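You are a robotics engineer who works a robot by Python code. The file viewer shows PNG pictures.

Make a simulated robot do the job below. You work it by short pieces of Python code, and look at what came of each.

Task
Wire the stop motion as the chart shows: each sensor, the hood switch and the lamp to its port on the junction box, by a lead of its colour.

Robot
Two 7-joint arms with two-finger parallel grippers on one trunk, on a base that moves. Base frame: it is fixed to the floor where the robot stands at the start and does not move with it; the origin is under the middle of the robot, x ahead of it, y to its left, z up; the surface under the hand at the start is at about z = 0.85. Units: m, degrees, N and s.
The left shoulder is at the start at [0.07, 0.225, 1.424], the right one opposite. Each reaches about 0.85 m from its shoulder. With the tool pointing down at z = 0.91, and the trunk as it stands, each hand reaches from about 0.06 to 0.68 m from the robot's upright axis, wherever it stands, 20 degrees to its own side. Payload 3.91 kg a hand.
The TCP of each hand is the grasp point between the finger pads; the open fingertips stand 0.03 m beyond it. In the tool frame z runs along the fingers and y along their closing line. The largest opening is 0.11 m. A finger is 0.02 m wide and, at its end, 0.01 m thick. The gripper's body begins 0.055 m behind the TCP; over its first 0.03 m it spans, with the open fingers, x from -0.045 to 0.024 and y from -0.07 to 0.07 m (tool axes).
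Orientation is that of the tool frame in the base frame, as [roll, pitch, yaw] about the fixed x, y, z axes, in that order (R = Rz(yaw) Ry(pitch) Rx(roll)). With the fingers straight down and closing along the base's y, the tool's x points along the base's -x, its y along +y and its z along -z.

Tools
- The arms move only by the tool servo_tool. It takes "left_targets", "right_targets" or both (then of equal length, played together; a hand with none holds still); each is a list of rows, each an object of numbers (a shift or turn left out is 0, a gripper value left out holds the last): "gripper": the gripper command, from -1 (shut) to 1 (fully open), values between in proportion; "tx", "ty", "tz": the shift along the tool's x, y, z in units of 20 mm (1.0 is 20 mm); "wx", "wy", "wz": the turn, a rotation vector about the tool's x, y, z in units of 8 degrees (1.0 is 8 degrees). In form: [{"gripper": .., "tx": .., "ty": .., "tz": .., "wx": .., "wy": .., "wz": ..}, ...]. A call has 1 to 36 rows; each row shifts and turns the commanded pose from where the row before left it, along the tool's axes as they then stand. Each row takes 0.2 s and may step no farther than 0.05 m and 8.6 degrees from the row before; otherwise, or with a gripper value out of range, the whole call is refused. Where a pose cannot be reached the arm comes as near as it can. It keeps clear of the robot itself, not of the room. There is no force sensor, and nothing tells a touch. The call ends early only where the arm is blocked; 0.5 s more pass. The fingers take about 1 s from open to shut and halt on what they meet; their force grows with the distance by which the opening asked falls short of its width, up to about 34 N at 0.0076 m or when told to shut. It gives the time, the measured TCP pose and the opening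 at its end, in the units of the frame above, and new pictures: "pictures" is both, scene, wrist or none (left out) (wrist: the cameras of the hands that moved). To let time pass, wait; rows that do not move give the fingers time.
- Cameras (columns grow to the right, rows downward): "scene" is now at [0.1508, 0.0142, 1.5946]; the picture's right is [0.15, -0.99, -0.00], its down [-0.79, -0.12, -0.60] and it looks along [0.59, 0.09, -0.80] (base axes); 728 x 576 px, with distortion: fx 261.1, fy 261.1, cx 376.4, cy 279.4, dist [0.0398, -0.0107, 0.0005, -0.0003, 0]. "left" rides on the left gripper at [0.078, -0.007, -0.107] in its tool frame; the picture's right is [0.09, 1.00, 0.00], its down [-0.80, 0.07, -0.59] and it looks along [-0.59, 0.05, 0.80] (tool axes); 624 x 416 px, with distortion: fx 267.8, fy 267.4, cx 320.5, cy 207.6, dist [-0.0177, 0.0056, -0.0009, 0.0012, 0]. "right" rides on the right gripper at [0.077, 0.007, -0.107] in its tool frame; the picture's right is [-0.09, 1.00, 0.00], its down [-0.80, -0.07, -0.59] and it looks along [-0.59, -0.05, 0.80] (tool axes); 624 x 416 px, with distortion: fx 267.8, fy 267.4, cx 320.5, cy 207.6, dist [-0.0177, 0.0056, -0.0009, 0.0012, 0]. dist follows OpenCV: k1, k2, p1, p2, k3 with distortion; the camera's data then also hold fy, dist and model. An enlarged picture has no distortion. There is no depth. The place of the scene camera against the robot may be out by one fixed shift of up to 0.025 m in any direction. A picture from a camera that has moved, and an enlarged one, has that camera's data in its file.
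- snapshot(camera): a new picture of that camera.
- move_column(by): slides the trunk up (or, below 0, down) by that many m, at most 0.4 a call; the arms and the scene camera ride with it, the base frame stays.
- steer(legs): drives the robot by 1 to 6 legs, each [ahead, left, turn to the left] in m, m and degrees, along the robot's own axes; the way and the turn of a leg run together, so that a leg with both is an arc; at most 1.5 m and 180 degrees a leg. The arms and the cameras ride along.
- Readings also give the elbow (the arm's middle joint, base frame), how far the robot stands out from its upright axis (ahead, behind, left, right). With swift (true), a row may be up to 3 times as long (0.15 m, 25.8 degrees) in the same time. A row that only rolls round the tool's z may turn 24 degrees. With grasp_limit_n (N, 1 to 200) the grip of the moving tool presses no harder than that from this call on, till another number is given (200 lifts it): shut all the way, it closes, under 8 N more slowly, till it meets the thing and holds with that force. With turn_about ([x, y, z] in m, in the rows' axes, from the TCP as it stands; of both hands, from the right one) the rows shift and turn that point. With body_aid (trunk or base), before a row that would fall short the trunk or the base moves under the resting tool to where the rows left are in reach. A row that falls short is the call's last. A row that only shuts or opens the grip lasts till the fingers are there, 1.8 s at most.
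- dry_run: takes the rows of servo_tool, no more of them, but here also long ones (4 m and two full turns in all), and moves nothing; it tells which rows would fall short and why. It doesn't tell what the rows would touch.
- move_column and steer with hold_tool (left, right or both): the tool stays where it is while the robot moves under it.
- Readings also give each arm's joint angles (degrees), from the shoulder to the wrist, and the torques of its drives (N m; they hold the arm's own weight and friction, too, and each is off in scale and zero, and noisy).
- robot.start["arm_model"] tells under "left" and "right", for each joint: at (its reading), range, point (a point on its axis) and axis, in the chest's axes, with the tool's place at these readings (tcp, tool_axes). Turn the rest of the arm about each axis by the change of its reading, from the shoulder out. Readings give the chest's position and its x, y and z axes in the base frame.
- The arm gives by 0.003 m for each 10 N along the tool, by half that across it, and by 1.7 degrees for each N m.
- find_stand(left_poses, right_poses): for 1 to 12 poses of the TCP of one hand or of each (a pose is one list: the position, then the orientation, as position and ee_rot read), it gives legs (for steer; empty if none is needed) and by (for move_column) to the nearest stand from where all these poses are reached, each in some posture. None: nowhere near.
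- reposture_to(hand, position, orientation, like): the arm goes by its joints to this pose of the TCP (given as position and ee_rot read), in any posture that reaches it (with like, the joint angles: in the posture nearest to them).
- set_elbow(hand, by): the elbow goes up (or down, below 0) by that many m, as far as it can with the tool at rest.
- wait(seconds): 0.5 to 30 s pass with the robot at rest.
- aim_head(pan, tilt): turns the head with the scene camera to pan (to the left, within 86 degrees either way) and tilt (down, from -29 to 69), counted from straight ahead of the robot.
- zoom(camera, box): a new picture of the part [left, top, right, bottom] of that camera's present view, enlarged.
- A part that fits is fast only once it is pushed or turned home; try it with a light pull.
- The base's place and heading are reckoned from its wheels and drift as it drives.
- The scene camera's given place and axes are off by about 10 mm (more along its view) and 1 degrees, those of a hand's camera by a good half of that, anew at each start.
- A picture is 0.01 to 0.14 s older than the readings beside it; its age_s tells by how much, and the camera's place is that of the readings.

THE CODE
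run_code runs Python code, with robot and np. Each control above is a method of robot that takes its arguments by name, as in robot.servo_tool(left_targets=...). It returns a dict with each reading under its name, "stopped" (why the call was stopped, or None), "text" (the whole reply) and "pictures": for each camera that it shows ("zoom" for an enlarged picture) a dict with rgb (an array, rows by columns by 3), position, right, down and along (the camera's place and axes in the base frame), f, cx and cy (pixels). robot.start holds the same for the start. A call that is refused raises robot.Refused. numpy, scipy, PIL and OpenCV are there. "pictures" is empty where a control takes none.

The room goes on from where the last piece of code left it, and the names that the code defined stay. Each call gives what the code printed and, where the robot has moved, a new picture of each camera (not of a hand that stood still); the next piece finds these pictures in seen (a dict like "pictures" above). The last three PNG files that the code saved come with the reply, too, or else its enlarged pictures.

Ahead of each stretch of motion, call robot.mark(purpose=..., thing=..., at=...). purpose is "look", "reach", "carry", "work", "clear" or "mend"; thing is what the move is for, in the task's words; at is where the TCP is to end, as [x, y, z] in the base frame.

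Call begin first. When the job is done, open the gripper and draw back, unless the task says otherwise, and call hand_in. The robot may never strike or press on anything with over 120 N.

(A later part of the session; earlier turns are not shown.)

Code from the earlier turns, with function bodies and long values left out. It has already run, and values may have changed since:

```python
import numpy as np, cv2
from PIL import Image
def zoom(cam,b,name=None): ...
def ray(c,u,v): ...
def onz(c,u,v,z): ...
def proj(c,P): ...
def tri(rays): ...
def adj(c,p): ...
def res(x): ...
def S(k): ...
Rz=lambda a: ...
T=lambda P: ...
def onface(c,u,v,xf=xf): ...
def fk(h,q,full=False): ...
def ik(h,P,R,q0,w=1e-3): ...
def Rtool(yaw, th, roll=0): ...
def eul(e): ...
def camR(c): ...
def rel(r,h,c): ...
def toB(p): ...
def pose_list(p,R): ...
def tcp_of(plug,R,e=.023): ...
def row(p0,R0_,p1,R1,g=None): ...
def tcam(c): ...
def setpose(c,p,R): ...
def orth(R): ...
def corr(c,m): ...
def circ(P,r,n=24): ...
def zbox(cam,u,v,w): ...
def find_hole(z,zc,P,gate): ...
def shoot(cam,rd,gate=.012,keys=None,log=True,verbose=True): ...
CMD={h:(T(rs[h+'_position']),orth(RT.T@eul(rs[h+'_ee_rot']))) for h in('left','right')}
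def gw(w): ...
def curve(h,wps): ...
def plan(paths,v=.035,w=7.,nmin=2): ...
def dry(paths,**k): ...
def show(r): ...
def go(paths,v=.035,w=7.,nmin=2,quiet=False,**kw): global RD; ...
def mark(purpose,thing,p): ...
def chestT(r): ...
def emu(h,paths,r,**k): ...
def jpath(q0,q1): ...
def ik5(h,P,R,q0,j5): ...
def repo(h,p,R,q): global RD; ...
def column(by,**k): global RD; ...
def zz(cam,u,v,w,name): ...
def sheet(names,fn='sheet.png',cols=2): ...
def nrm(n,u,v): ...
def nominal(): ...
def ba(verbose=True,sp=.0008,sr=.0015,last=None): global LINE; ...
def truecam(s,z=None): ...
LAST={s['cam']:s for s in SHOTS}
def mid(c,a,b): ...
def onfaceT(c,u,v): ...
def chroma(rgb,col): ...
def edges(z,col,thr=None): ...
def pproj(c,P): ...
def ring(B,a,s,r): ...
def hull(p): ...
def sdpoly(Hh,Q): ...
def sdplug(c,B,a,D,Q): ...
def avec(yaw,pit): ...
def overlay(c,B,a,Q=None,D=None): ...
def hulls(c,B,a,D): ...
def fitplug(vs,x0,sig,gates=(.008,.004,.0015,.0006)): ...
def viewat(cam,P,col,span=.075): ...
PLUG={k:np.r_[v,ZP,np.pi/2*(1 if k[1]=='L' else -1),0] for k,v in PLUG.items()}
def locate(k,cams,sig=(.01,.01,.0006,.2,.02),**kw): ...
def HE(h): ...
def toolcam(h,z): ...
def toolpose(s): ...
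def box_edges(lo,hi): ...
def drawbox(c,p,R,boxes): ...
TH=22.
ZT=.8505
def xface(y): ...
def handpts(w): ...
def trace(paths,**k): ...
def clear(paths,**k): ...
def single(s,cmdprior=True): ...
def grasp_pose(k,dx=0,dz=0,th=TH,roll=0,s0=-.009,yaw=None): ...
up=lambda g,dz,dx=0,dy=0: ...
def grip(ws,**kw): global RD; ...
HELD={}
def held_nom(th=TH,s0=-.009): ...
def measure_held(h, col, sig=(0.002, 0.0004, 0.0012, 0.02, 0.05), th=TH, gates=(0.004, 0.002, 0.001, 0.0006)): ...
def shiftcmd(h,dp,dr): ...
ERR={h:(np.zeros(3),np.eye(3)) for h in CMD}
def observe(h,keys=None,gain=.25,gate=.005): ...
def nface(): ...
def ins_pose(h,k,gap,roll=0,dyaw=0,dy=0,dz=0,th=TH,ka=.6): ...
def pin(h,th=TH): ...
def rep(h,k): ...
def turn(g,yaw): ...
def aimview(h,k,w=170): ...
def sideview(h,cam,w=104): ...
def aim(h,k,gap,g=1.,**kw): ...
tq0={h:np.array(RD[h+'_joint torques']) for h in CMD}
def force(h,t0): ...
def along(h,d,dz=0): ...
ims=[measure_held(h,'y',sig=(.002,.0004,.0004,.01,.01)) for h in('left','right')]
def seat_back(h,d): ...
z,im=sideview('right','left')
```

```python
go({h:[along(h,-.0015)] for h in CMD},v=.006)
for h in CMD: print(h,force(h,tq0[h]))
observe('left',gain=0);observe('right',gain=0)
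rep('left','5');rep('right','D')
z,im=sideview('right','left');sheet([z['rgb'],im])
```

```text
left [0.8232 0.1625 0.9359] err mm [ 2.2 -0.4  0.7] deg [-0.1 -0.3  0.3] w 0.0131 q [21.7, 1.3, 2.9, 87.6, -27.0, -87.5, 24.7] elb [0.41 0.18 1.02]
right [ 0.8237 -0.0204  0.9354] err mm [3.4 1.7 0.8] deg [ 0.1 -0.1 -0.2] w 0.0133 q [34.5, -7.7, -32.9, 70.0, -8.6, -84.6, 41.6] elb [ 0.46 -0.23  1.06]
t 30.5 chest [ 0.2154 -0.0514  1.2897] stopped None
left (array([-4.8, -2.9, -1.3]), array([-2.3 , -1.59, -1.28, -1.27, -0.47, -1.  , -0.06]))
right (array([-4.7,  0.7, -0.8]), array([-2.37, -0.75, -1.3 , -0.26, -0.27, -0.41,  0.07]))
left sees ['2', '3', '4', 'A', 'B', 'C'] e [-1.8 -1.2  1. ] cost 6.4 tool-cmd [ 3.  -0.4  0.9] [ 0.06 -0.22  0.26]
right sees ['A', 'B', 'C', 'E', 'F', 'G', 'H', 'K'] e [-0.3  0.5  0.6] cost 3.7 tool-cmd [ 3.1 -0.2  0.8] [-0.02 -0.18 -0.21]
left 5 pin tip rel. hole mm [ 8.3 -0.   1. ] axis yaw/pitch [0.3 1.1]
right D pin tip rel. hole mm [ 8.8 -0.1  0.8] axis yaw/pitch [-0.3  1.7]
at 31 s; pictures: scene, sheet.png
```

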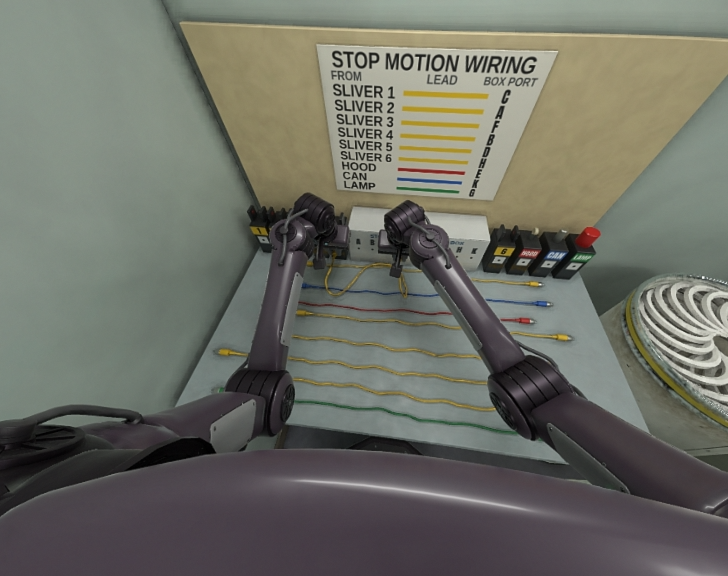

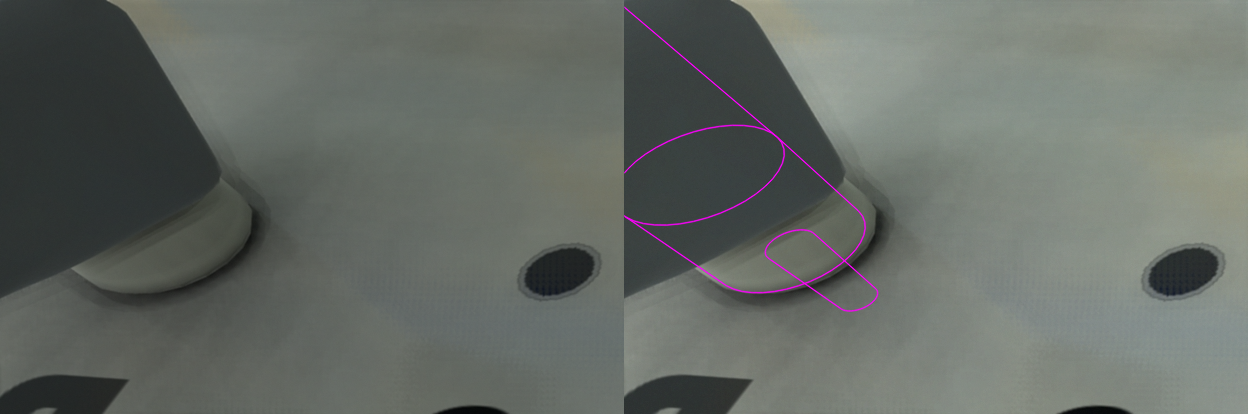

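```python
SH={h:HELD[h].copy() for h in HELD}
for roll in(0,10,20):
    print('A',roll,dry({'left':[up(CMD['left'],.0,-.03,.05),ins_pose('left','2',.02),ins_pose('left','2',-.018)],'right':[up(CMD['right'],.0,-.03),ins_pose('right','A',.02,roll=roll),ins_pose('right','A',-.018,roll=roll)]}))
    print('K',roll,dry({'right':[up(CMD['right'],.0,-.03,-.15),ins_pose('right','CAN',.02),ins_pose('right','CAN',-.018)],'left':[up(CMD['left'],.0,-.03),ins_pose('left','K',.02,roll=-roll),ins_pose('left','K',-.018,roll=-roll)]}))
for l,r_ in(('4','B'),('1','C'),('G','LAMP'),('E','HOOD'),('H','6')):
    print(l,r_,dry({'left':[up(CMD['left'],.0,-.03),ins_pose('left',l,.02),ins_pose('left',l,-.018)],'right':[up(CMD['right'],.0,-.03),ins_pose('right',r_,.02),ins_pose('right',r_,-.018)]}))
print(ins_pose('right','A',0,roll=20))
```

```text
A 0 (8, "right hand would fall short: row 6, 7, 8 (row 6: the arm would meet the robot's body; short by 0.011 m and 0.0 degrees; no clear posture reaches the last pose from here; it does with the base 0.1 m ahead and 0.0 to the left; it does with the tool turned by [12.0, -8.0, 4.0] degrees about the base axes; with body_aid the robot looks for a place from which the rows are in reach)")
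K 0 (19, "left hand would fall short: row 16, 17, 18, 19 (row 16: the arm would meet the robot's body; short by 0.017 m and 0.0 degrees; no clear posture reaches the last pose from here; it does with the base 0.0 m ahead and -0.1 to the left; with body_aid the robot looks for a place from which the rows are in reach)")
A 10 (8, 'every row is in reach')
K 10 (19, "left hand would fall short: row 19 (row 19: the arm would meet the robot's body; short by 0.011 m and 0.0 degrees; no clear posture reaches the last pose from here; it does with the base 0.1 m ahead and 0.0 to the left and the trunk moved by -0.15; with body_aid the robot looks for a place from which the rows are in reach)")
A 20 (8, 'every row is in reach')
K 20 (19, 'every row is in reach')
4 B (6, 'every row is in reach')
1 C (10, 'every row is in reach')
G LAMP (18, 'every row is in reach')
E HOOD (14, 'every row is in reach')
H 6 (14, "left hand would fall short: row 14 (row 14: the arm would meet the robot's body; short by 0.008 m and 0.0 degrees; no clear posture reaches the last pose from here; it does with the base 0.1 m ahead and 0.0 to the left and the trunk moved by -0.15; with body_aid the robot looks for a place from which the rows are in reach)")
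(array([0.8144, 0.0889, 0.9338]), array([[-0.936 , -0.0098,  0.352 ],
       [ 0.1118,  0.9396,  0.3235],
       [-0.3339,  0.3421, -0.8783]]))
at 31 s; pictures: scene
```

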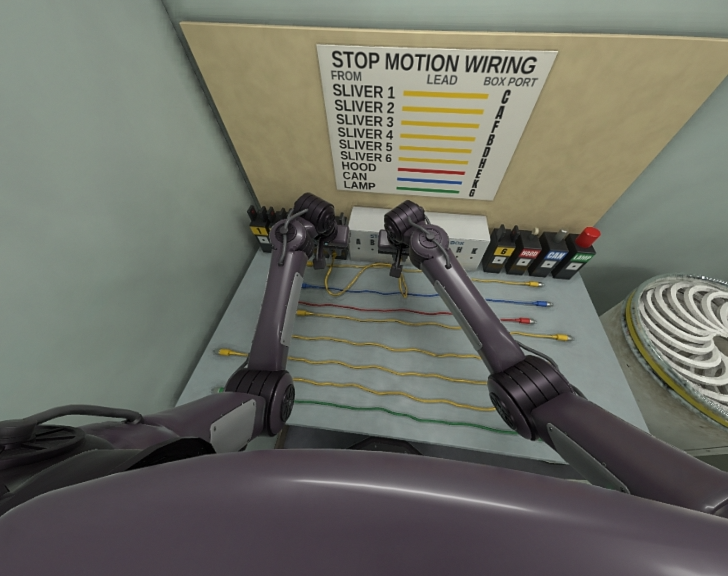

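```python
def at_tip(tip,yaw,th=TH,roll=0):
    R=Rtool(yaw,th,roll);return np.array(tip)-.03*R[:,2],R
def tipz(low): return ZT+low+.01*np.sin(np.radians(TH))
yl,yr=PLUG['1L'][1]-.006,PLUG['1R'][1]+.006
xl,xr=xface(yl)-.0205-.055,xface(yr)-.0205-.055
mark('clear','plugs in sensor 5 and port D',CMD['left'][0]+[-.02,0,.03])
grip({'left':.026,'right':.026})
P={'left':[up(CMD['left'],.032,-.016),(*at_tip([.765,.215,tipz(.085)],45),gw(.06)),(*at_tip([xl-.008,yl-.005,tipz(.055)],86),gw(.11)),at_tip([xl,yl,tipz(.03)],90.3)],
   'right':[up(CMD['right'],.032,-.016),(*at_tip([.775,-.2,tipz(.085)],-35),gw(.06)),(*at_tip([xr-.008,yr+.02,tipz(.055)],-84),gw(.11)),at_tip([xr,yr,tipz(.03)],-89.7)]}
clear(P)
mark('reach','yellow lead nearest the sensors',P['left'][-1][0])
go(P)
observe('left');observe('right')
sheet([locate('1L',['left']),locate('1R',['right']),locate('3L',['left']),locate('3R',['right'])])
```

```text
left [0.8201 0.1627 0.935 ] err mm [-0.9 -0.2 -0.2] deg [-0.1  0.1 -0.2] w 0.0262 q [21.7, 0.9, 3.4, 87.5, -27.4, -87.9, 24.2] elb [0.41 0.18 1.02]
right [ 0.8204 -0.0211  0.9339] err mm [ 0.1  1.  -0.7] deg [-0.  -0.1 -0.1] w 0.0258 q [34.3, -7.7, -33.1, 70.1, -8.6, -84.6, 41.7] elb [ 0.46 -0.23  1.06]
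t 31.8 chest [ 0.2133 -0.0518  1.2905] stopped None
left clear mm panel/table/wall [  4.5  30.  174.8] | right clear mm panel/table/wall [  4.5  30.  403.8] | (17, 'every row is in reach')
left [0.7806 0.2434 0.9116] err mm [ 0.8 -0.6 -0.5] deg [-0.   0.3 -0.4] w 0.1081 q [27.2, 16.6, -18.4, 79.1, 4.0, -105.3, 95.4] elb [0.43 0.25 1.04]
right [ 0.7832 -0.4008  0.912 ] err mm [-0.  -0.7 -0.1] deg [0.1 0.3 0.1] w 0.1078 q [27.8, 19.6, -17.9, 76.4, 16.0, -102.4, 80.8] elb [ 0.43 -0.37  1.04]
t 36.4 chest [ 0.2121 -0.0531  1.2888] stopped None
left sees ['4'] e [-1.   0.2  0.3] cost 2.7 tool-cmd [ 2.   0.1 -0.2] [-0.13  0.17 -0.45]
right sees ['HOOD'] e [-0.2 -0.5 -0.6] cost 1.2 tool-cmd [-0.6 -0.4  0.2] [0.06 0.17 0.05]
1L [0.8243 0.2613 0.8571] [91.3  0.3] [(593, 0.21)]
1R [ 0.8266 -0.4155  0.858 ] [-89.9   0.5] [(615, 0.12)]
3L [0.7429 0.256  0.8566] [91.8  0.1] [(627, 0.29)]
3R [ 0.7624 -0.4217  0.8575] [-88.3   0.1] [(576, 0.19)]
at 36 s; pictures: scene, right, left, sheet.png
```

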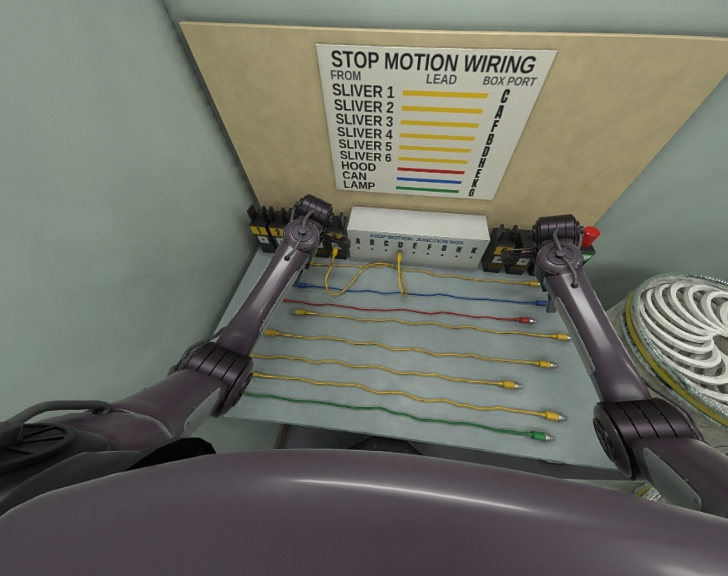

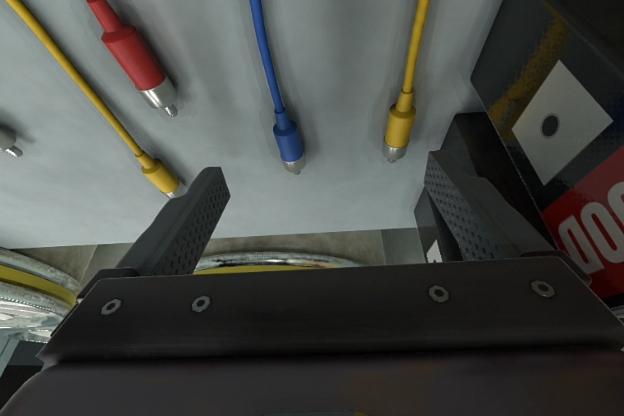

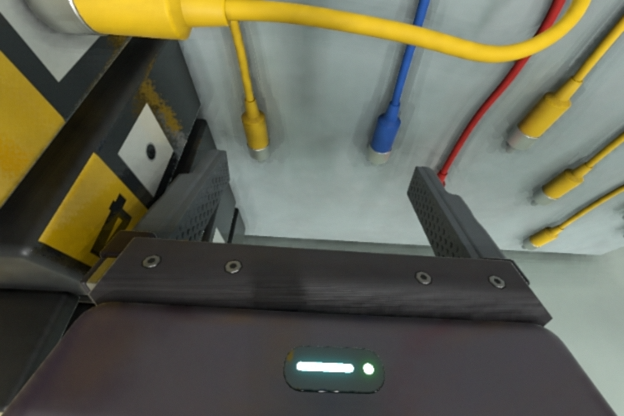

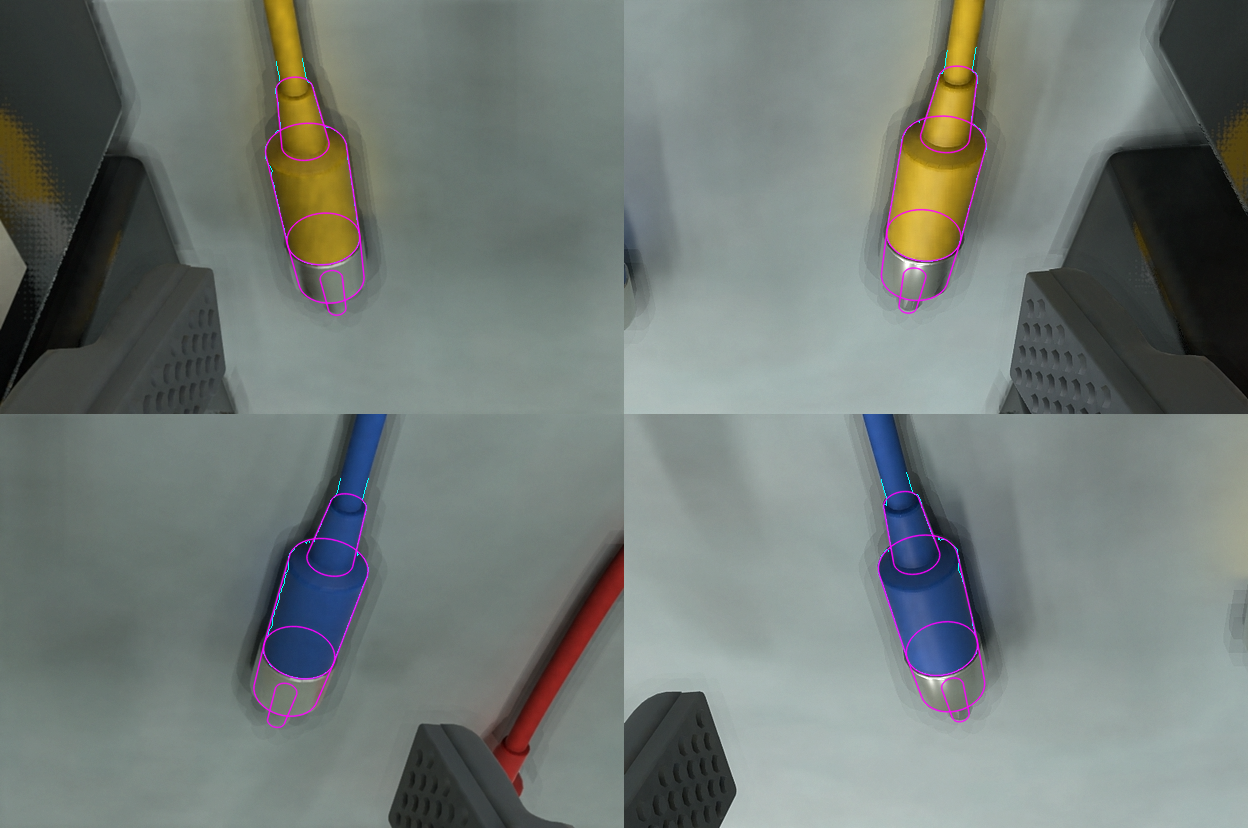

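```python
def fix(h,g,k=.6): return (g[0]-k*ERR[h][0],)+tuple(g[1:])
P={'left':[fix('left',at_tip([xl,yl,tipz(.002)],90.3))],'right':[fix('right',at_tip([xr,yr,tipz(.002)],-89.7))]}
clear(P,v=.015)
mark('work','yellow lead plugs, drawn clear of the sensors',at_tip([xl-.025,yl,tipz(.002)],90)[0])
go(P,v=.015,quiet=True)
go({'left':[(*up(CMD['left'],0,-.025),gw(.08))],'right':[(*up(CMD['right'],0,-.021),gw(.08))]},v=.008)
PLUG['1L'][0]=.788;PLUG['1R'][0]=.795
P={'left':[up(CMD['left'],.022,.003),(*at_tip([.788,yl-.003,tipz(.03)],90.3),gw(.026))],'right':[up(CMD['right'],.022,.003),(*at_tip([.795,yr+.003,tipz(.03)],-89.7),gw(.024))]}
clear(P,v=.015)
mark('reach','yellow lead plugs',P['left'][-1][0])
go(P,v=.015)
observe('left');observe('right')
sheet([locate('1L',['left']),locate('1R',['right'])])
```

```text
left clear mm panel/table/wall [  4.5   2.1 175.2] | right clear mm panel/table/wall [  4.2   1.9 696.5] | (3, 'every row is in reach')
left [0.7524 0.2446 0.8845] err mm [-1.5  0.7  0.3] deg [ 0.  -0.1  0.1] w 0.0799 q [21.4, 17.9, -19.0, 82.8, 5.8, -103.3, 96.4] elb [0.4  0.26 1.03]
right [ 0.7647 -0.3987  0.8828] err mm [ 2.2  1.3 -1.2] deg [0.1 0.4 0.1] w 0.0803 q [23.2, 19.8, -17.8, 78.4, 17.3, -100.1, 81.1] elb [ 0.41 -0.38  1.04]
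t 39.4 chest [ 0.2117 -0.0531  1.2888] stopped None
left clear mm panel/table/wall [  9.2  12.3 175.3] | right clear mm panel/table/wall [  5.7  12.  693.7] | (5, 'every row is in reach')
left [0.7893 0.2403 0.9122] err mm [ 1.3 -0.7  0.1] deg [-0.   0.3  0.1] w 0.0264 q [29.0, 16.0, -19.6, 76.5, 5.2, -104.8, 95.2] elb [0.44 0.25 1.04]
right [ 0.7962 -0.3973  0.912 ] err mm [ 1.3 -0.2 -0.1] deg [-0.1  0.1 -0.2] w 0.0239 q [30.4, 18.6, -19.0, 72.9, 16.4, -101.6, 81.0] elb [ 0.44 -0.37  1.05]
t 41.6 chest [ 0.2123 -0.0531  1.2888] stopped None
left sees ['4'] e [-0.6  0.1  0. ] cost 1.3 tool-cmd [ 1.1 -1.2 -1.2] [-0.01  0.24  0.13]
right sees ['HOOD', 'CAN'] e [-0.   0.3 -0.3] cost 0.6 tool-cmd [ 0.6 -0.1 -0.5] [-0.05  0.11 -0.16]
1L [0.7825 0.2513 0.858 ] [111.8  -0.1] [(647, 0.15)]
1R [ 0.7931 -0.412   0.8578] [-101.2    0. ] [(595, 0.13)]
at 42 s; pictures: scene, right, left, sheet.png
```

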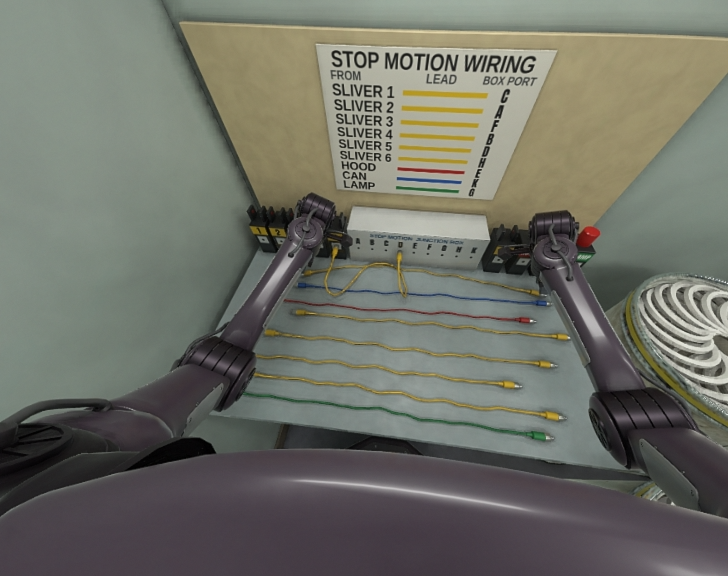

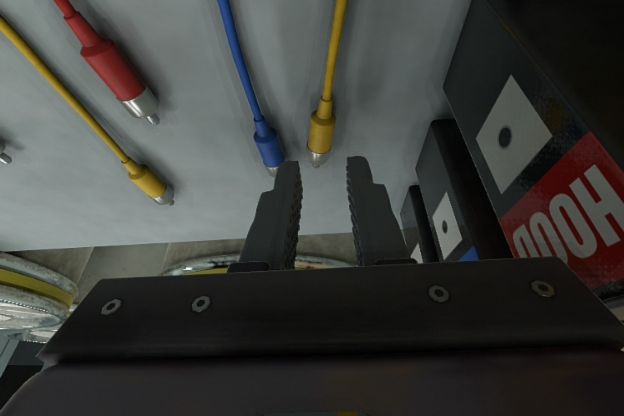

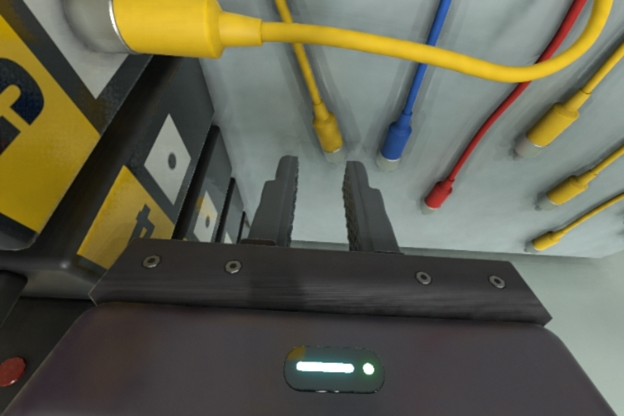

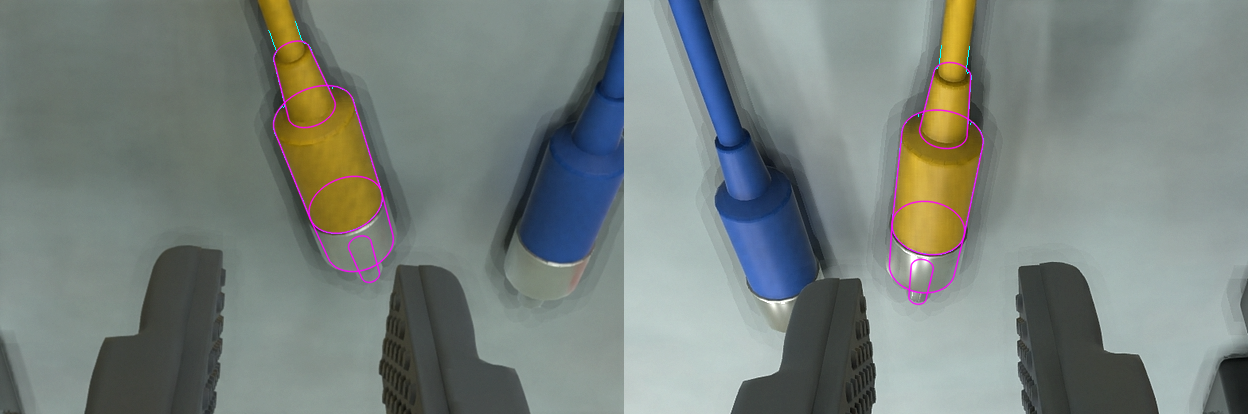

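```python
def take(gl,gr,col,wl=None,wr=None):
    P={'left':[fix('left',gl,.5)+((gw(wl),) if wl else ())],'right':[fix('right',gr,.5)+((gw(wr),) if wr else ())]}
    clear(P,v=.015);go(P,v=.015,quiet=True);grip({'left':0,'right':0})
def held_from_grasp(h,k,col,th=TH):
    s=observe(h,gain=.15);p,R=toolpose(s);W=R@Rtool(0,th).T
    x=PLUG[k];c=x[:3]+avec(x[3],0)*-.009;c[2]=ZP0
    cN=W.T@(c-p);aN=W.T@np.r_[(W[:,0])[:2],0]
    pit=np.arcsin(aN[2]/np.linalg.norm(aN));HELD[h]=np.array([cN[0]+.009,0,cN[2]+.009*pit,0,pit])
    print(h,'prior',((HELD[h][:3]-held_nom(th)[0])*1e3).round(2),round(np.degrees(pit),1));PRI[h]=HELD[h].copy()
    return measure_held(h,col,sig=(.0012,.0004,.0002,.015,.005),th=th)
PRI={};ZP0=.8574
mark('reach','yellow lead plugs',grasp_pose('1L')[0])
take(grasp_pose('1L',yaw=97),grasp_pose('1R',yaw=-90),'y')
sheet([held_from_grasp('left','1L','y'),held_from_grasp('right','1R','y')])
```

```text
left clear mm panel/table/wall [  4.4   1.4 180.6] | right clear mm panel/table/wall [  5.6   1.2 688.6] | (3, 'every row is in reach')
left [0.7867 0.2328 0.8828] err mm [-0.1  0.6 -0.7] deg [ 0.1 -0.1 -0.2] w 0.013 q [29.7, 14.7, -22.0, 71.3, 8.7, -103.0, 100.2] elb [0.44 0.24 1.05]
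right [ 0.7947 -0.392   0.8833] err mm [ 0.1 -0.1  0. ] deg [-0.1  0.2  0.2] w 0.013 q [29.7, 17.2, -19.7, 69.6, 17.0, -97.9, 81.7] elb [ 0.44 -0.36  1.05]
t 43.4 chest [ 0.2123 -0.0531  1.2888] stopped None
left sees [] e [-0.6  0.2 -0.1] cost 1.2 tool-cmd [ 0.7  0.2 -0.5] [ 0.09 -0.01 -0.08]
left prior [-0.61  0.    0.  ] -0.1
left held: d vs nominal [ 0.15 -0.2  -0.06] [-0.1 -0.1] [(736, 0.39)]
right sees ['HOOD'] e [ 0.2 -0.2 -0.2] cost 0.9 tool-cmd [0.3 0.5 0.6] [-0.02  0.09  0.2 ]
right prior [ 0.54  0.   -0.84] -0.0
right held: d vs nominal [ 0.44 -0.02 -0.64] [0.4 0.2] [(844, 0.47)]
at 43 s; pictures: scene, right, left, sheet.png
```

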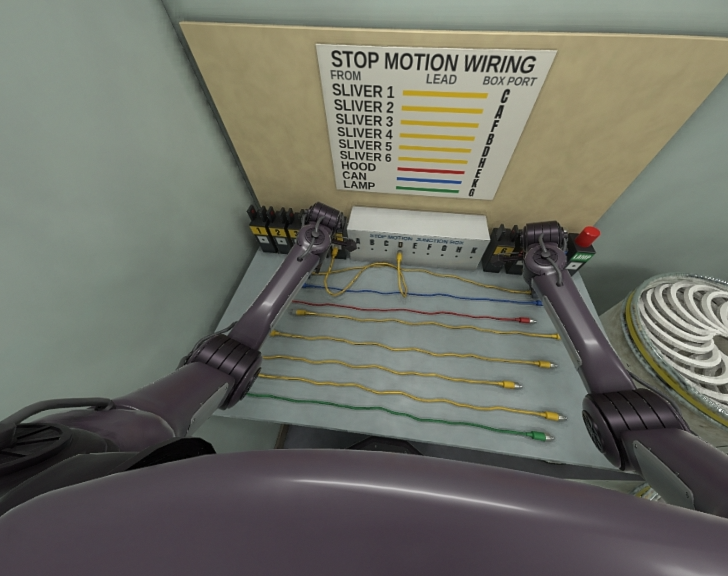

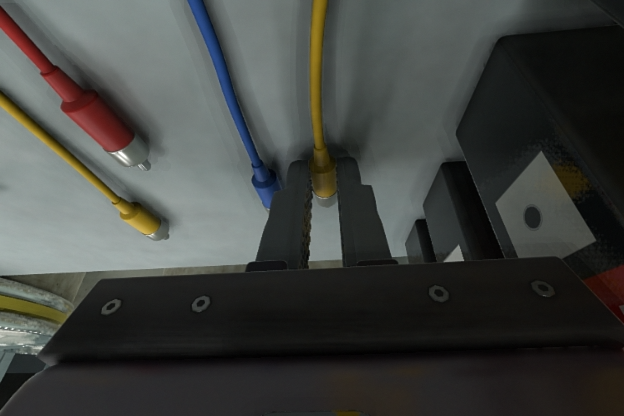

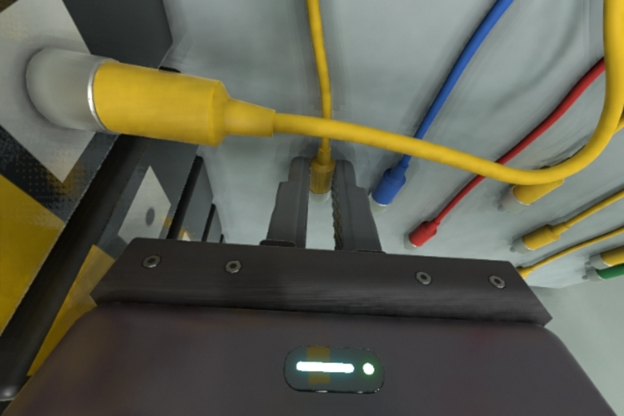

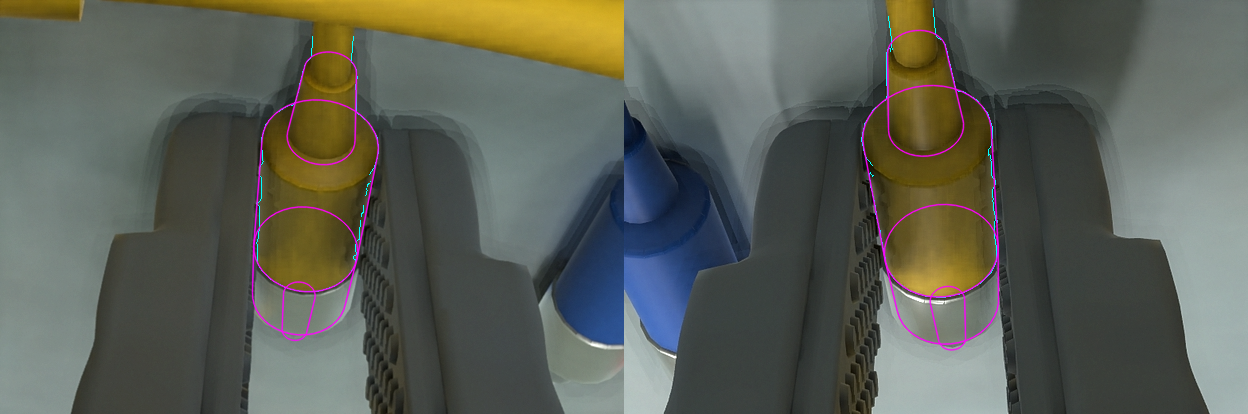

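```python
P={'left':[turn(up(CMD['left'],.03,-.012,0),-5),ins_pose('left','4',.06,dyaw=45,dy=.04,dz=.0),ins_pose('left','4',.05,dyaw=8,dy=.012,dz=.003),ins_pose('left','4',.03),ins_pose('left','4',.009)],
   'right':[turn(up(CMD['right'],.04,-.012,.015),4),ins_pose('right','B',.07,dyaw=-35,dy=-.17,dz=.035),ins_pose('right','B',.055,dyaw=-5,dy=-.02,dz=.03),ins_pose('right','B',.03),ins_pose('right','B',.009)]}
clear(P,v=.035)
mark('carry','yellow lead to sliver sensor 4 and port B',P['left'][-1][0])
go(P,v=.035)
def check(kl,kr,col,remeasure=True):
    ims=[]
    for h,k in(('left',kl),('right',kr)):
        if k is None: continue
        observe(h);old=HELD[h].copy()
        if remeasure: ims.append(measure_held(h,col,sig=(.001,.0004,.0002,.01,.005)))
        rep(h,k);ims.append(aimview(h,k,130))
    sheet(ims)
check('4','B','y')
```

```text
left clear mm panel/table/wall [ 12.6  17.2 153.5] | right clear mm panel/table/wall [ 11.3  21.9 324.6] | (18, 'every row is in reach')
left [0.807  0.2175 0.9361] err mm [ 1.  -0.1  0.3] deg [-0.   0.3  0.1] w 0.0129 q [20.4, 1.2, 13.5, 89.8, -38.2, -88.0, 25.4] elb [0.4  0.18 1.01]
right [0.8078 0.0574 0.9355] err mm [ 1.1 -0.  -0.9] deg [-0.1  0.1 -0.3] w 0.0129 q [41.8, -13.9, -40.4, 58.8, -20.0, -82.1, 62.0] elb [ 0.48 -0.19  1.08]
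t 48.5 chest [ 0.2121 -0.0515  1.2888] stopped None
left sees ['1', '2', '3', 'A', 'B'] e [-0.4 -1.3  0.7] cost 6.3 tool-cmd [ 2.2 -0.4  0.8] [ 0.07  0.3  -0.08]
left held: d vs nominal [-0.04 -0.18  0.04] [0.2 0. ] [(631, 0.54)]
left 4 pin tip rel. hole mm [-7.1 -0.3  0.8] axis yaw/pitch [ 0.2 -0.2]
right sees ['4', 'A', 'E', 'F', 'G'] e [ 1.3 -0.5 -0.1] cost 3.0 tool-cmd [ 1.1 -0.8 -0.5] [-0.12  0.05 -0.32]
right held: d vs nominal [ 0.2  -0.09 -0.47] [0.  0.2] [(634, 0.42)]
right B pin tip rel. hole mm [-8.1 -1.3 -0.3] axis yaw/pitch [-0.6  0.1]
at 48 s; pictures: scene, right, left, sheet.png
```

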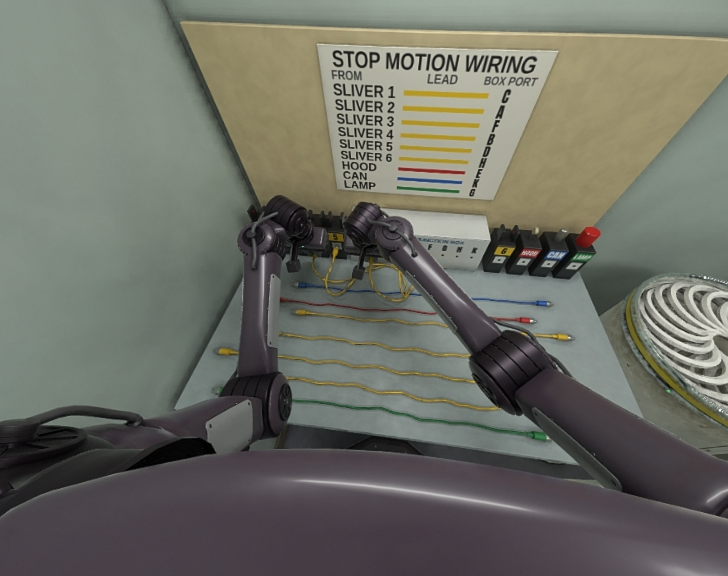

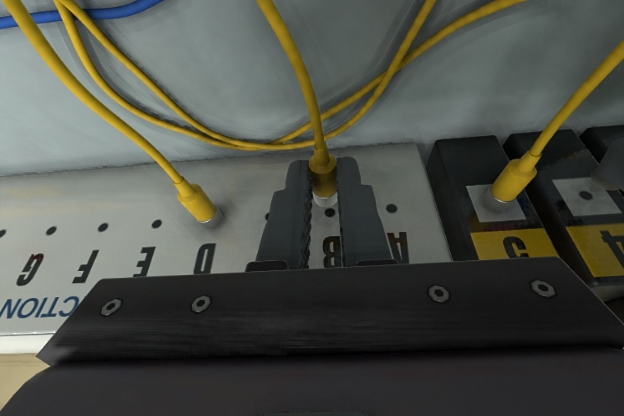

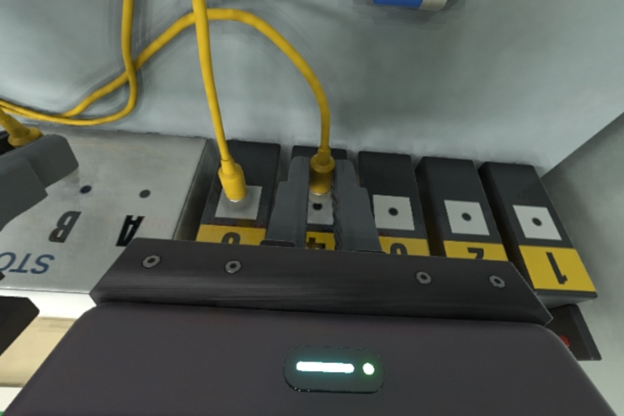

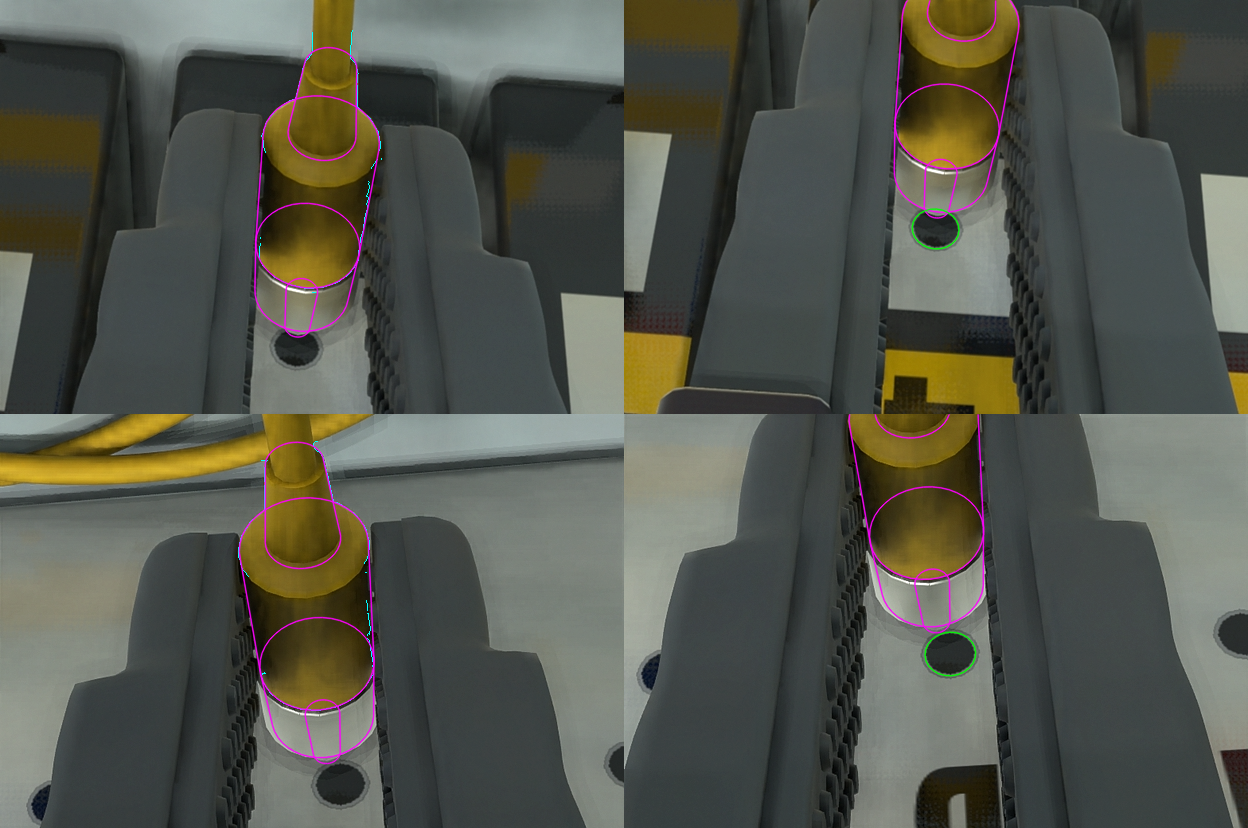

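```python
def state(ks,gain=0):
    out={}
    for h,k in ks.items():
        s=shoot(h,RD,.005,verbose=False);single(s);LAST[h]=s;p,R=toolpose(s);ERR[h]=(p-CMD[h][0],R@CMD[h][1].T)
        print(h,len(s['obs']),'tool-cmd',(ERR[h][0]*1e3).round(1),'F',force(h,TQ[h])[0],end=' ');out[h]=rep(h,k)
    return out
def plug_in(ks,col,rolls={},over=None,pull=None):
    global TQ
    two=len(ks)==2;over=over or(.019 if two else .0165);pull=pull or(.0035 if two else .0028)
    TQ={h:np.array(RD[h+'_joint torques']) for h in ks};nm=' and '.join(ks.values())
    A=lambda h,gap,g=.8:aim(h,ks[h],gap,g,roll=rolls.get(h,0))
    home={h:A(h,-over) for h in ks}
    mark('work','plugs into '+nm,list(home.values())[0][0])
    go({h:[A(h,.002),A(h,-.005)] for h in ks},v=.004,quiet=True)
    d=state(ks)
    if min(v[0] for v in d.values())<.002: print('NOT ENTERED');return False
    go({h:[along(h,over-.005,-.0005)] for h in ks},v=.005,quiet=True)
    d1=state(ks)
    ims=[measure_held(h,col,sig=(.002,.0004,.0001,.005,.005)) for h in ks];d1={h:rep(h,ks[h]) for h in ks}
    if min(v[0]+1.33*v[2] for v in d1.values())<.0085: print('NOT HOME');sheet(ims);return False
    mark('work','light pull on the plugs in '+nm,seat_back(list(ks)[0],pull)[0])
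    go({h:[seat_back(h,pull)] for h in ks},v=.007,quiet=True)
    d2=state(ks);sheet(ims)
    ok=all(d2[h][0]>d1[h][0]-.0005 for h in ks);print('HOLDS' if ok else 'CAME BACK');return ok
plug_in({'left':'4','right':'B'},'y')
```

```text
left 4 tool-cmd [-2.2 -0.4  0.6] F [ 5.8  1.5 -2. ] left 4 pin tip rel. hole mm [ 1.4 -0.   0.2] axis yaw/pitch [0.2 0.1]
right 5 tool-cmd [-1.8 -0.2  0.1] F [6.4 2.2 0.6] right B pin tip rel. hole mm [2.4 0.1 0.1] axis yaw/pitch [-0.1 -0.4]
NOT ENTERED
at 50 s; pictures: scene, right, left, 477_zoom.png, 478_zoom.png, 479_zoom.png
```

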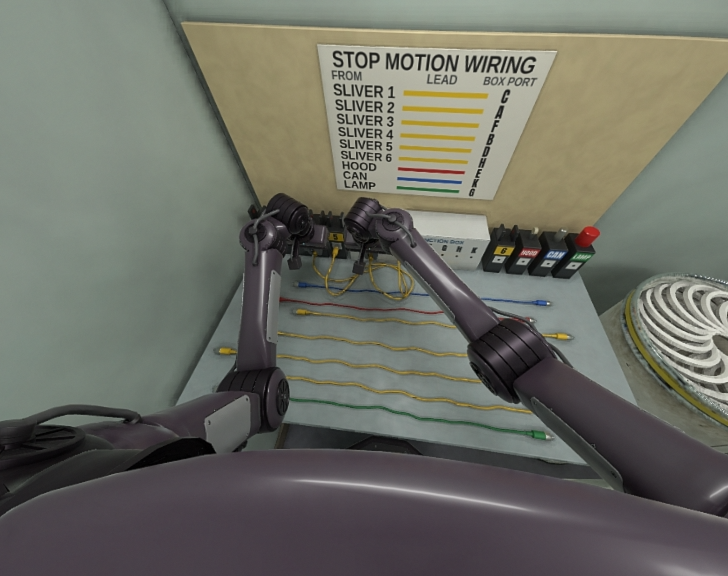

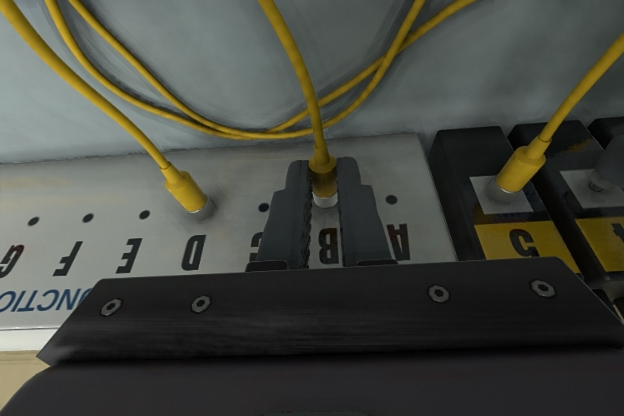

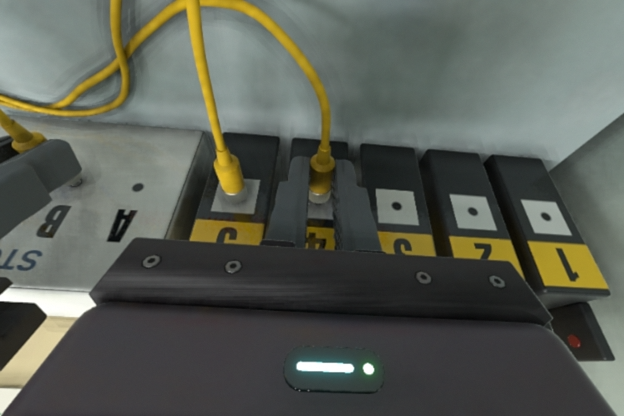

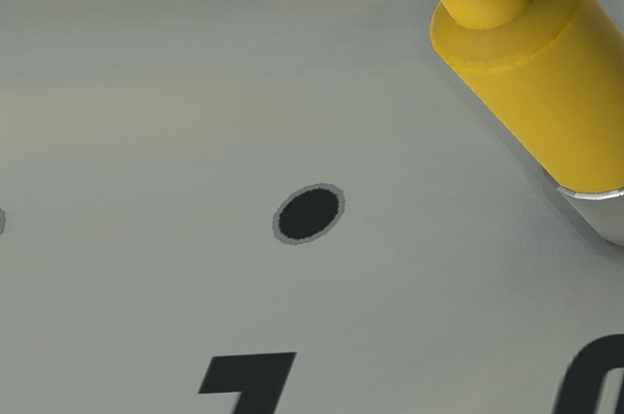

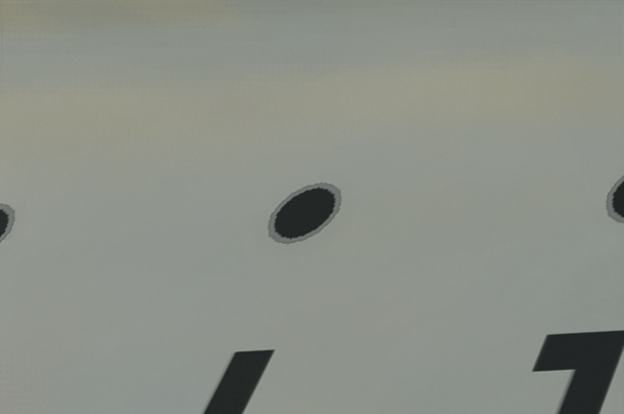

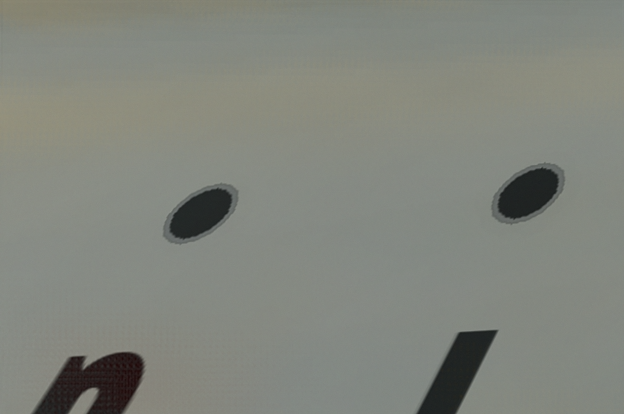

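```python
def press_home(ks,col,dist,pull):
    nm=' and '.join(ks.values())
    go({h:[along(h,dist,-.0005)] for h in ks},v=.005,quiet=True)
    state(ks)
    ims=[measure_held(h,col,sig=(.002,.0004,.0001,.005,.005)) for h in ks];d1={h:rep(h,ks[h]) for h in ks}
    if min(v[0]+1.33*v[2] for v in d1.values())<.0085: print('NOT HOME');sheet(ims);return False
    mark('work','light pull on the plugs in '+nm,seat_back(list(ks)[0],pull)[0])
    go({h:[seat_back(h,pull)] for h in ks},v=.007,quiet=True)
    d2=state(ks);sheet(ims)
    ok=all(d2[h][0]>d1[h][0]-.0005 for h in ks);print('HOLDS' if ok else 'CAME BACK');return ok
def plug_in(ks,col,rolls={},over=None,pull=None):
    global TQ
    two=len(ks)==2;over=over or(.019 if two else .017);pull=pull or(.0035 if two else .0028)
    TQ={h:np.array(RD[h+'_joint torques']) for h in ks};nm=' and '.join(ks.values())
    A=lambda h,gap,g=.8:aim(h,ks[h],gap,g,roll=rolls.get(h,0))
    mark('work','plugs into '+nm,A(list(ks)[0],-.009)[0])
    go({h:[A(h,.002),A(h,-.010)] for h in ks},v=.004,quiet=True)
    d=state(ks)
    if min(v[0] for v in d.values())<.002: print('NOT ENTERED');return False
    return press_home(ks,col,over-.010,pull)
ks={'left':'4','right':'B'}
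go({h:[along(h,.005)] for h in ks},v=.004,quiet=True);d=state(ks)
if min(v[0] for v in d.values())>.0028: press_home(ks,'y',.009,.0035)
```

```text
left 4 tool-cmd [-4.9 -0.6  0.9] F [11.   1.1 -2.3] left 4 pin tip rel. hole mm [ 3.7 -0.1  0.2] axis yaw/pitch [ 0.3 -0.3]
right 5 tool-cmd [-4.7 -0.3  0.3] F [11.5  2.   0.6] right B pin tip rel. hole mm [4.3 0.1 0.1] axis yaw/pitch [ 0.  -0.7]
left 4 tool-cmd [-9.  -0.4  1.7] F [19.7  3.  -3.7] left 4 pin tip rel. hole mm [ 8.3 -0.   0.2] axis yaw/pitch [ 0.1 -0.7]
right 5 tool-cmd [-9.1 -0.3  1. ] F [20.3  1.2  2.3] right B pin tip rel. hole mm [8.8 0.1 0. ] axis yaw/pitch [ 0.2 -0.9]
left held: d vs nominal [ 0.24 -0.18  0.08] [0.3 0.3] [(522, 0.76)]
right held: d vs nominal [ 0.22 -0.18 -0.35] [-0.3  0.7] [(828, 0.73)]
left 4 pin tip rel. hole mm [ 8.6 -0.   0.3] axis yaw/pitch [ 0.1 -0.4]
right B pin tip rel. hole mm [ 8.8 -0.1  0.3] axis yaw/pitch [-0.1 -0.5]
left 4 tool-cmd [ 2.8 -0.2  0.9] F [-3.   0.8 -2.3] left 4 pin tip rel. hole mm [8.5 0.1 0.4] axis yaw/pitch [0.1 0.8]
right 5 tool-cmd [ 2.9 -0.5  0.2] F [-2.6 -1.1  0.1] right B pin tip rel. hole mm [ 8.7 -0.1  0.4] axis yaw/pitch [-0.2  0.8]
HOLDS
at 53 s; pictures: scene, right, left, sheet.png
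```

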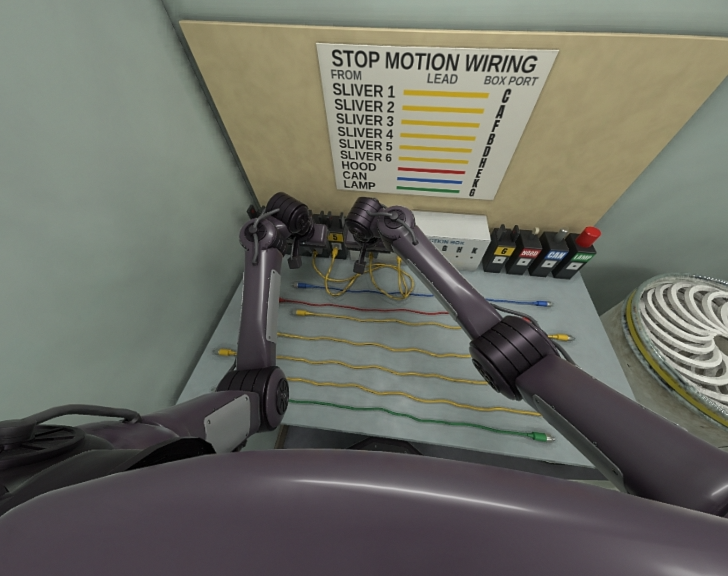

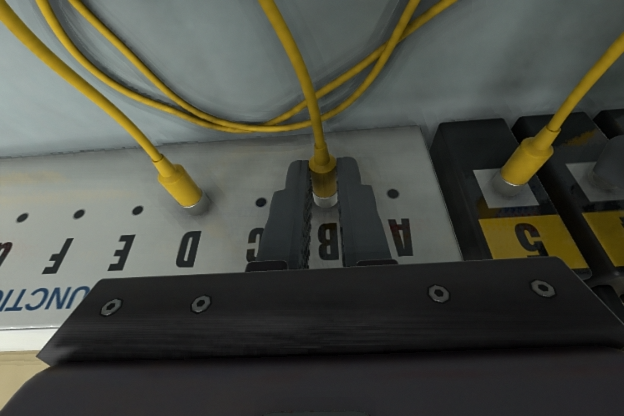

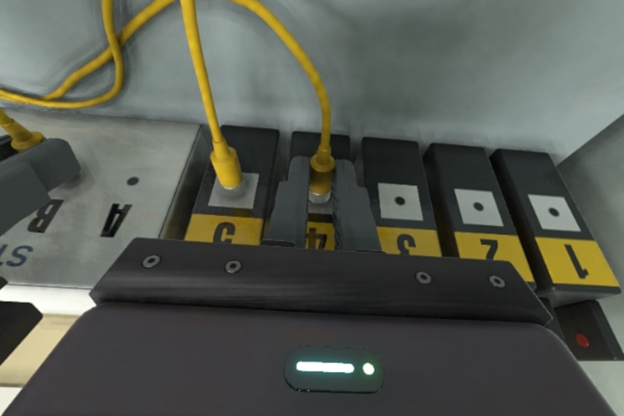

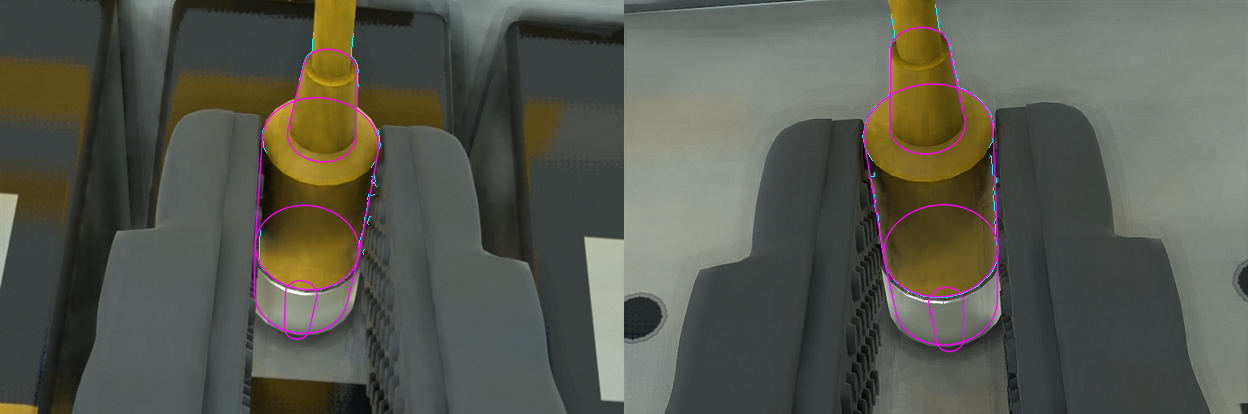

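```python
mark('clear','plugs in sensor 4 and port B',CMD['left'][0]+[-.02,0,.03])
grip({'left':.024,'right':.024})
gl,gr=grasp_pose('3L'),grasp_pose('3R')
P={'left':[up(CMD['left'],.032,-.016),at_tip([.765,.24,tipz(.08)],40),(*up(gl,.05,0,0),gw(.028)),up(gl,.03)],
   'right':[up(CMD['right'],.036,-.016),at_tip([.77,-.16,tipz(.09)],-35),(*turn(up(gr,.05,0,.02),5),gw(.028)),up(gr,.03)]}
clear(P)
mark('reach','blue lead plugs',gl[0])
go(P)
observe('left');observe('right')
sheet([locate('3L',['left']),locate('3R',['right'])])
def overview(box=(290,235,500,335)): 
    Image.fromarray(robot.zoom(camera='scene',box=list(box))['pictures']['zoom']['rgb']).save('over.png')
overview()
```

```text
left [0.8178 0.2186 0.9352] err mm [-2.5  0.7  0.5] deg [-0.1  0.1  0.1] w 0.024 q [21.9, 2.2, 12.5, 87.2, -37.2, -86.5, 25.2] elb [0.41 0.19 1.02]
right [0.8216 0.0584 0.9363] err mm [-0.1  0.4  0.3] deg [ 0.  -0.1  0. ] w 0.0238 q [45.8, -14.3, -39.8, 53.5, -27.4, -79.1, 68.1] elb [ 0.49 -0.19  1.1 ]
t 54.4 chest [ 0.2135 -0.0527  1.2888] stopped None
left clear mm panel/table/wall [ 22.8  31.  151. ] | right clear mm panel/table/wall [ 22.5  31.  323.9] | (17, 'every row is in reach')
left [0.7422 0.2349 0.9132] err mm [-1.3 -0.8  0.1] deg [ 0.2 -0.2  0. ] w 0.0279 q [20.6, 18.1, -18.1, 88.8, 3.1, -108.9, 99.9] elb [0.4  0.26 1.03]
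right [ 0.7619 -0.4004  0.9141] err mm [0.1 1.  1. ] deg [ 0.1 -0.2 -0. ] w 0.028 q [22.4, 17.2, -6.2, 83.1, -15.6, -103.9, 102.7] elb [ 0.4  -0.37  1.03]
t 59.4 chest [ 0.214  -0.0533  1.289 ] stopped None
left sees ['3'] e [ 0.3 -0.7  0.1] cost 1.9 tool-cmd [-0.3 -0.8 -0.8] [ 0.17 -0.26 -0.13]
right sees ['HOOD', 'CAN'] e [ 0.3 -0.8 -1. ] cost 2.8 tool-cmd [-0.4  0.3  1.3] [ 0.12 -0.05  0.12]
3L [0.743 0.256 0.857] [91.8 -0.1] [(540, 0.2)]
3R [ 0.7629 -0.4217  0.8576] [-88.1  -0.3] [(532, 0.11)]
at 59 s; pictures: scene, right, left, sheet.png, over.png
```

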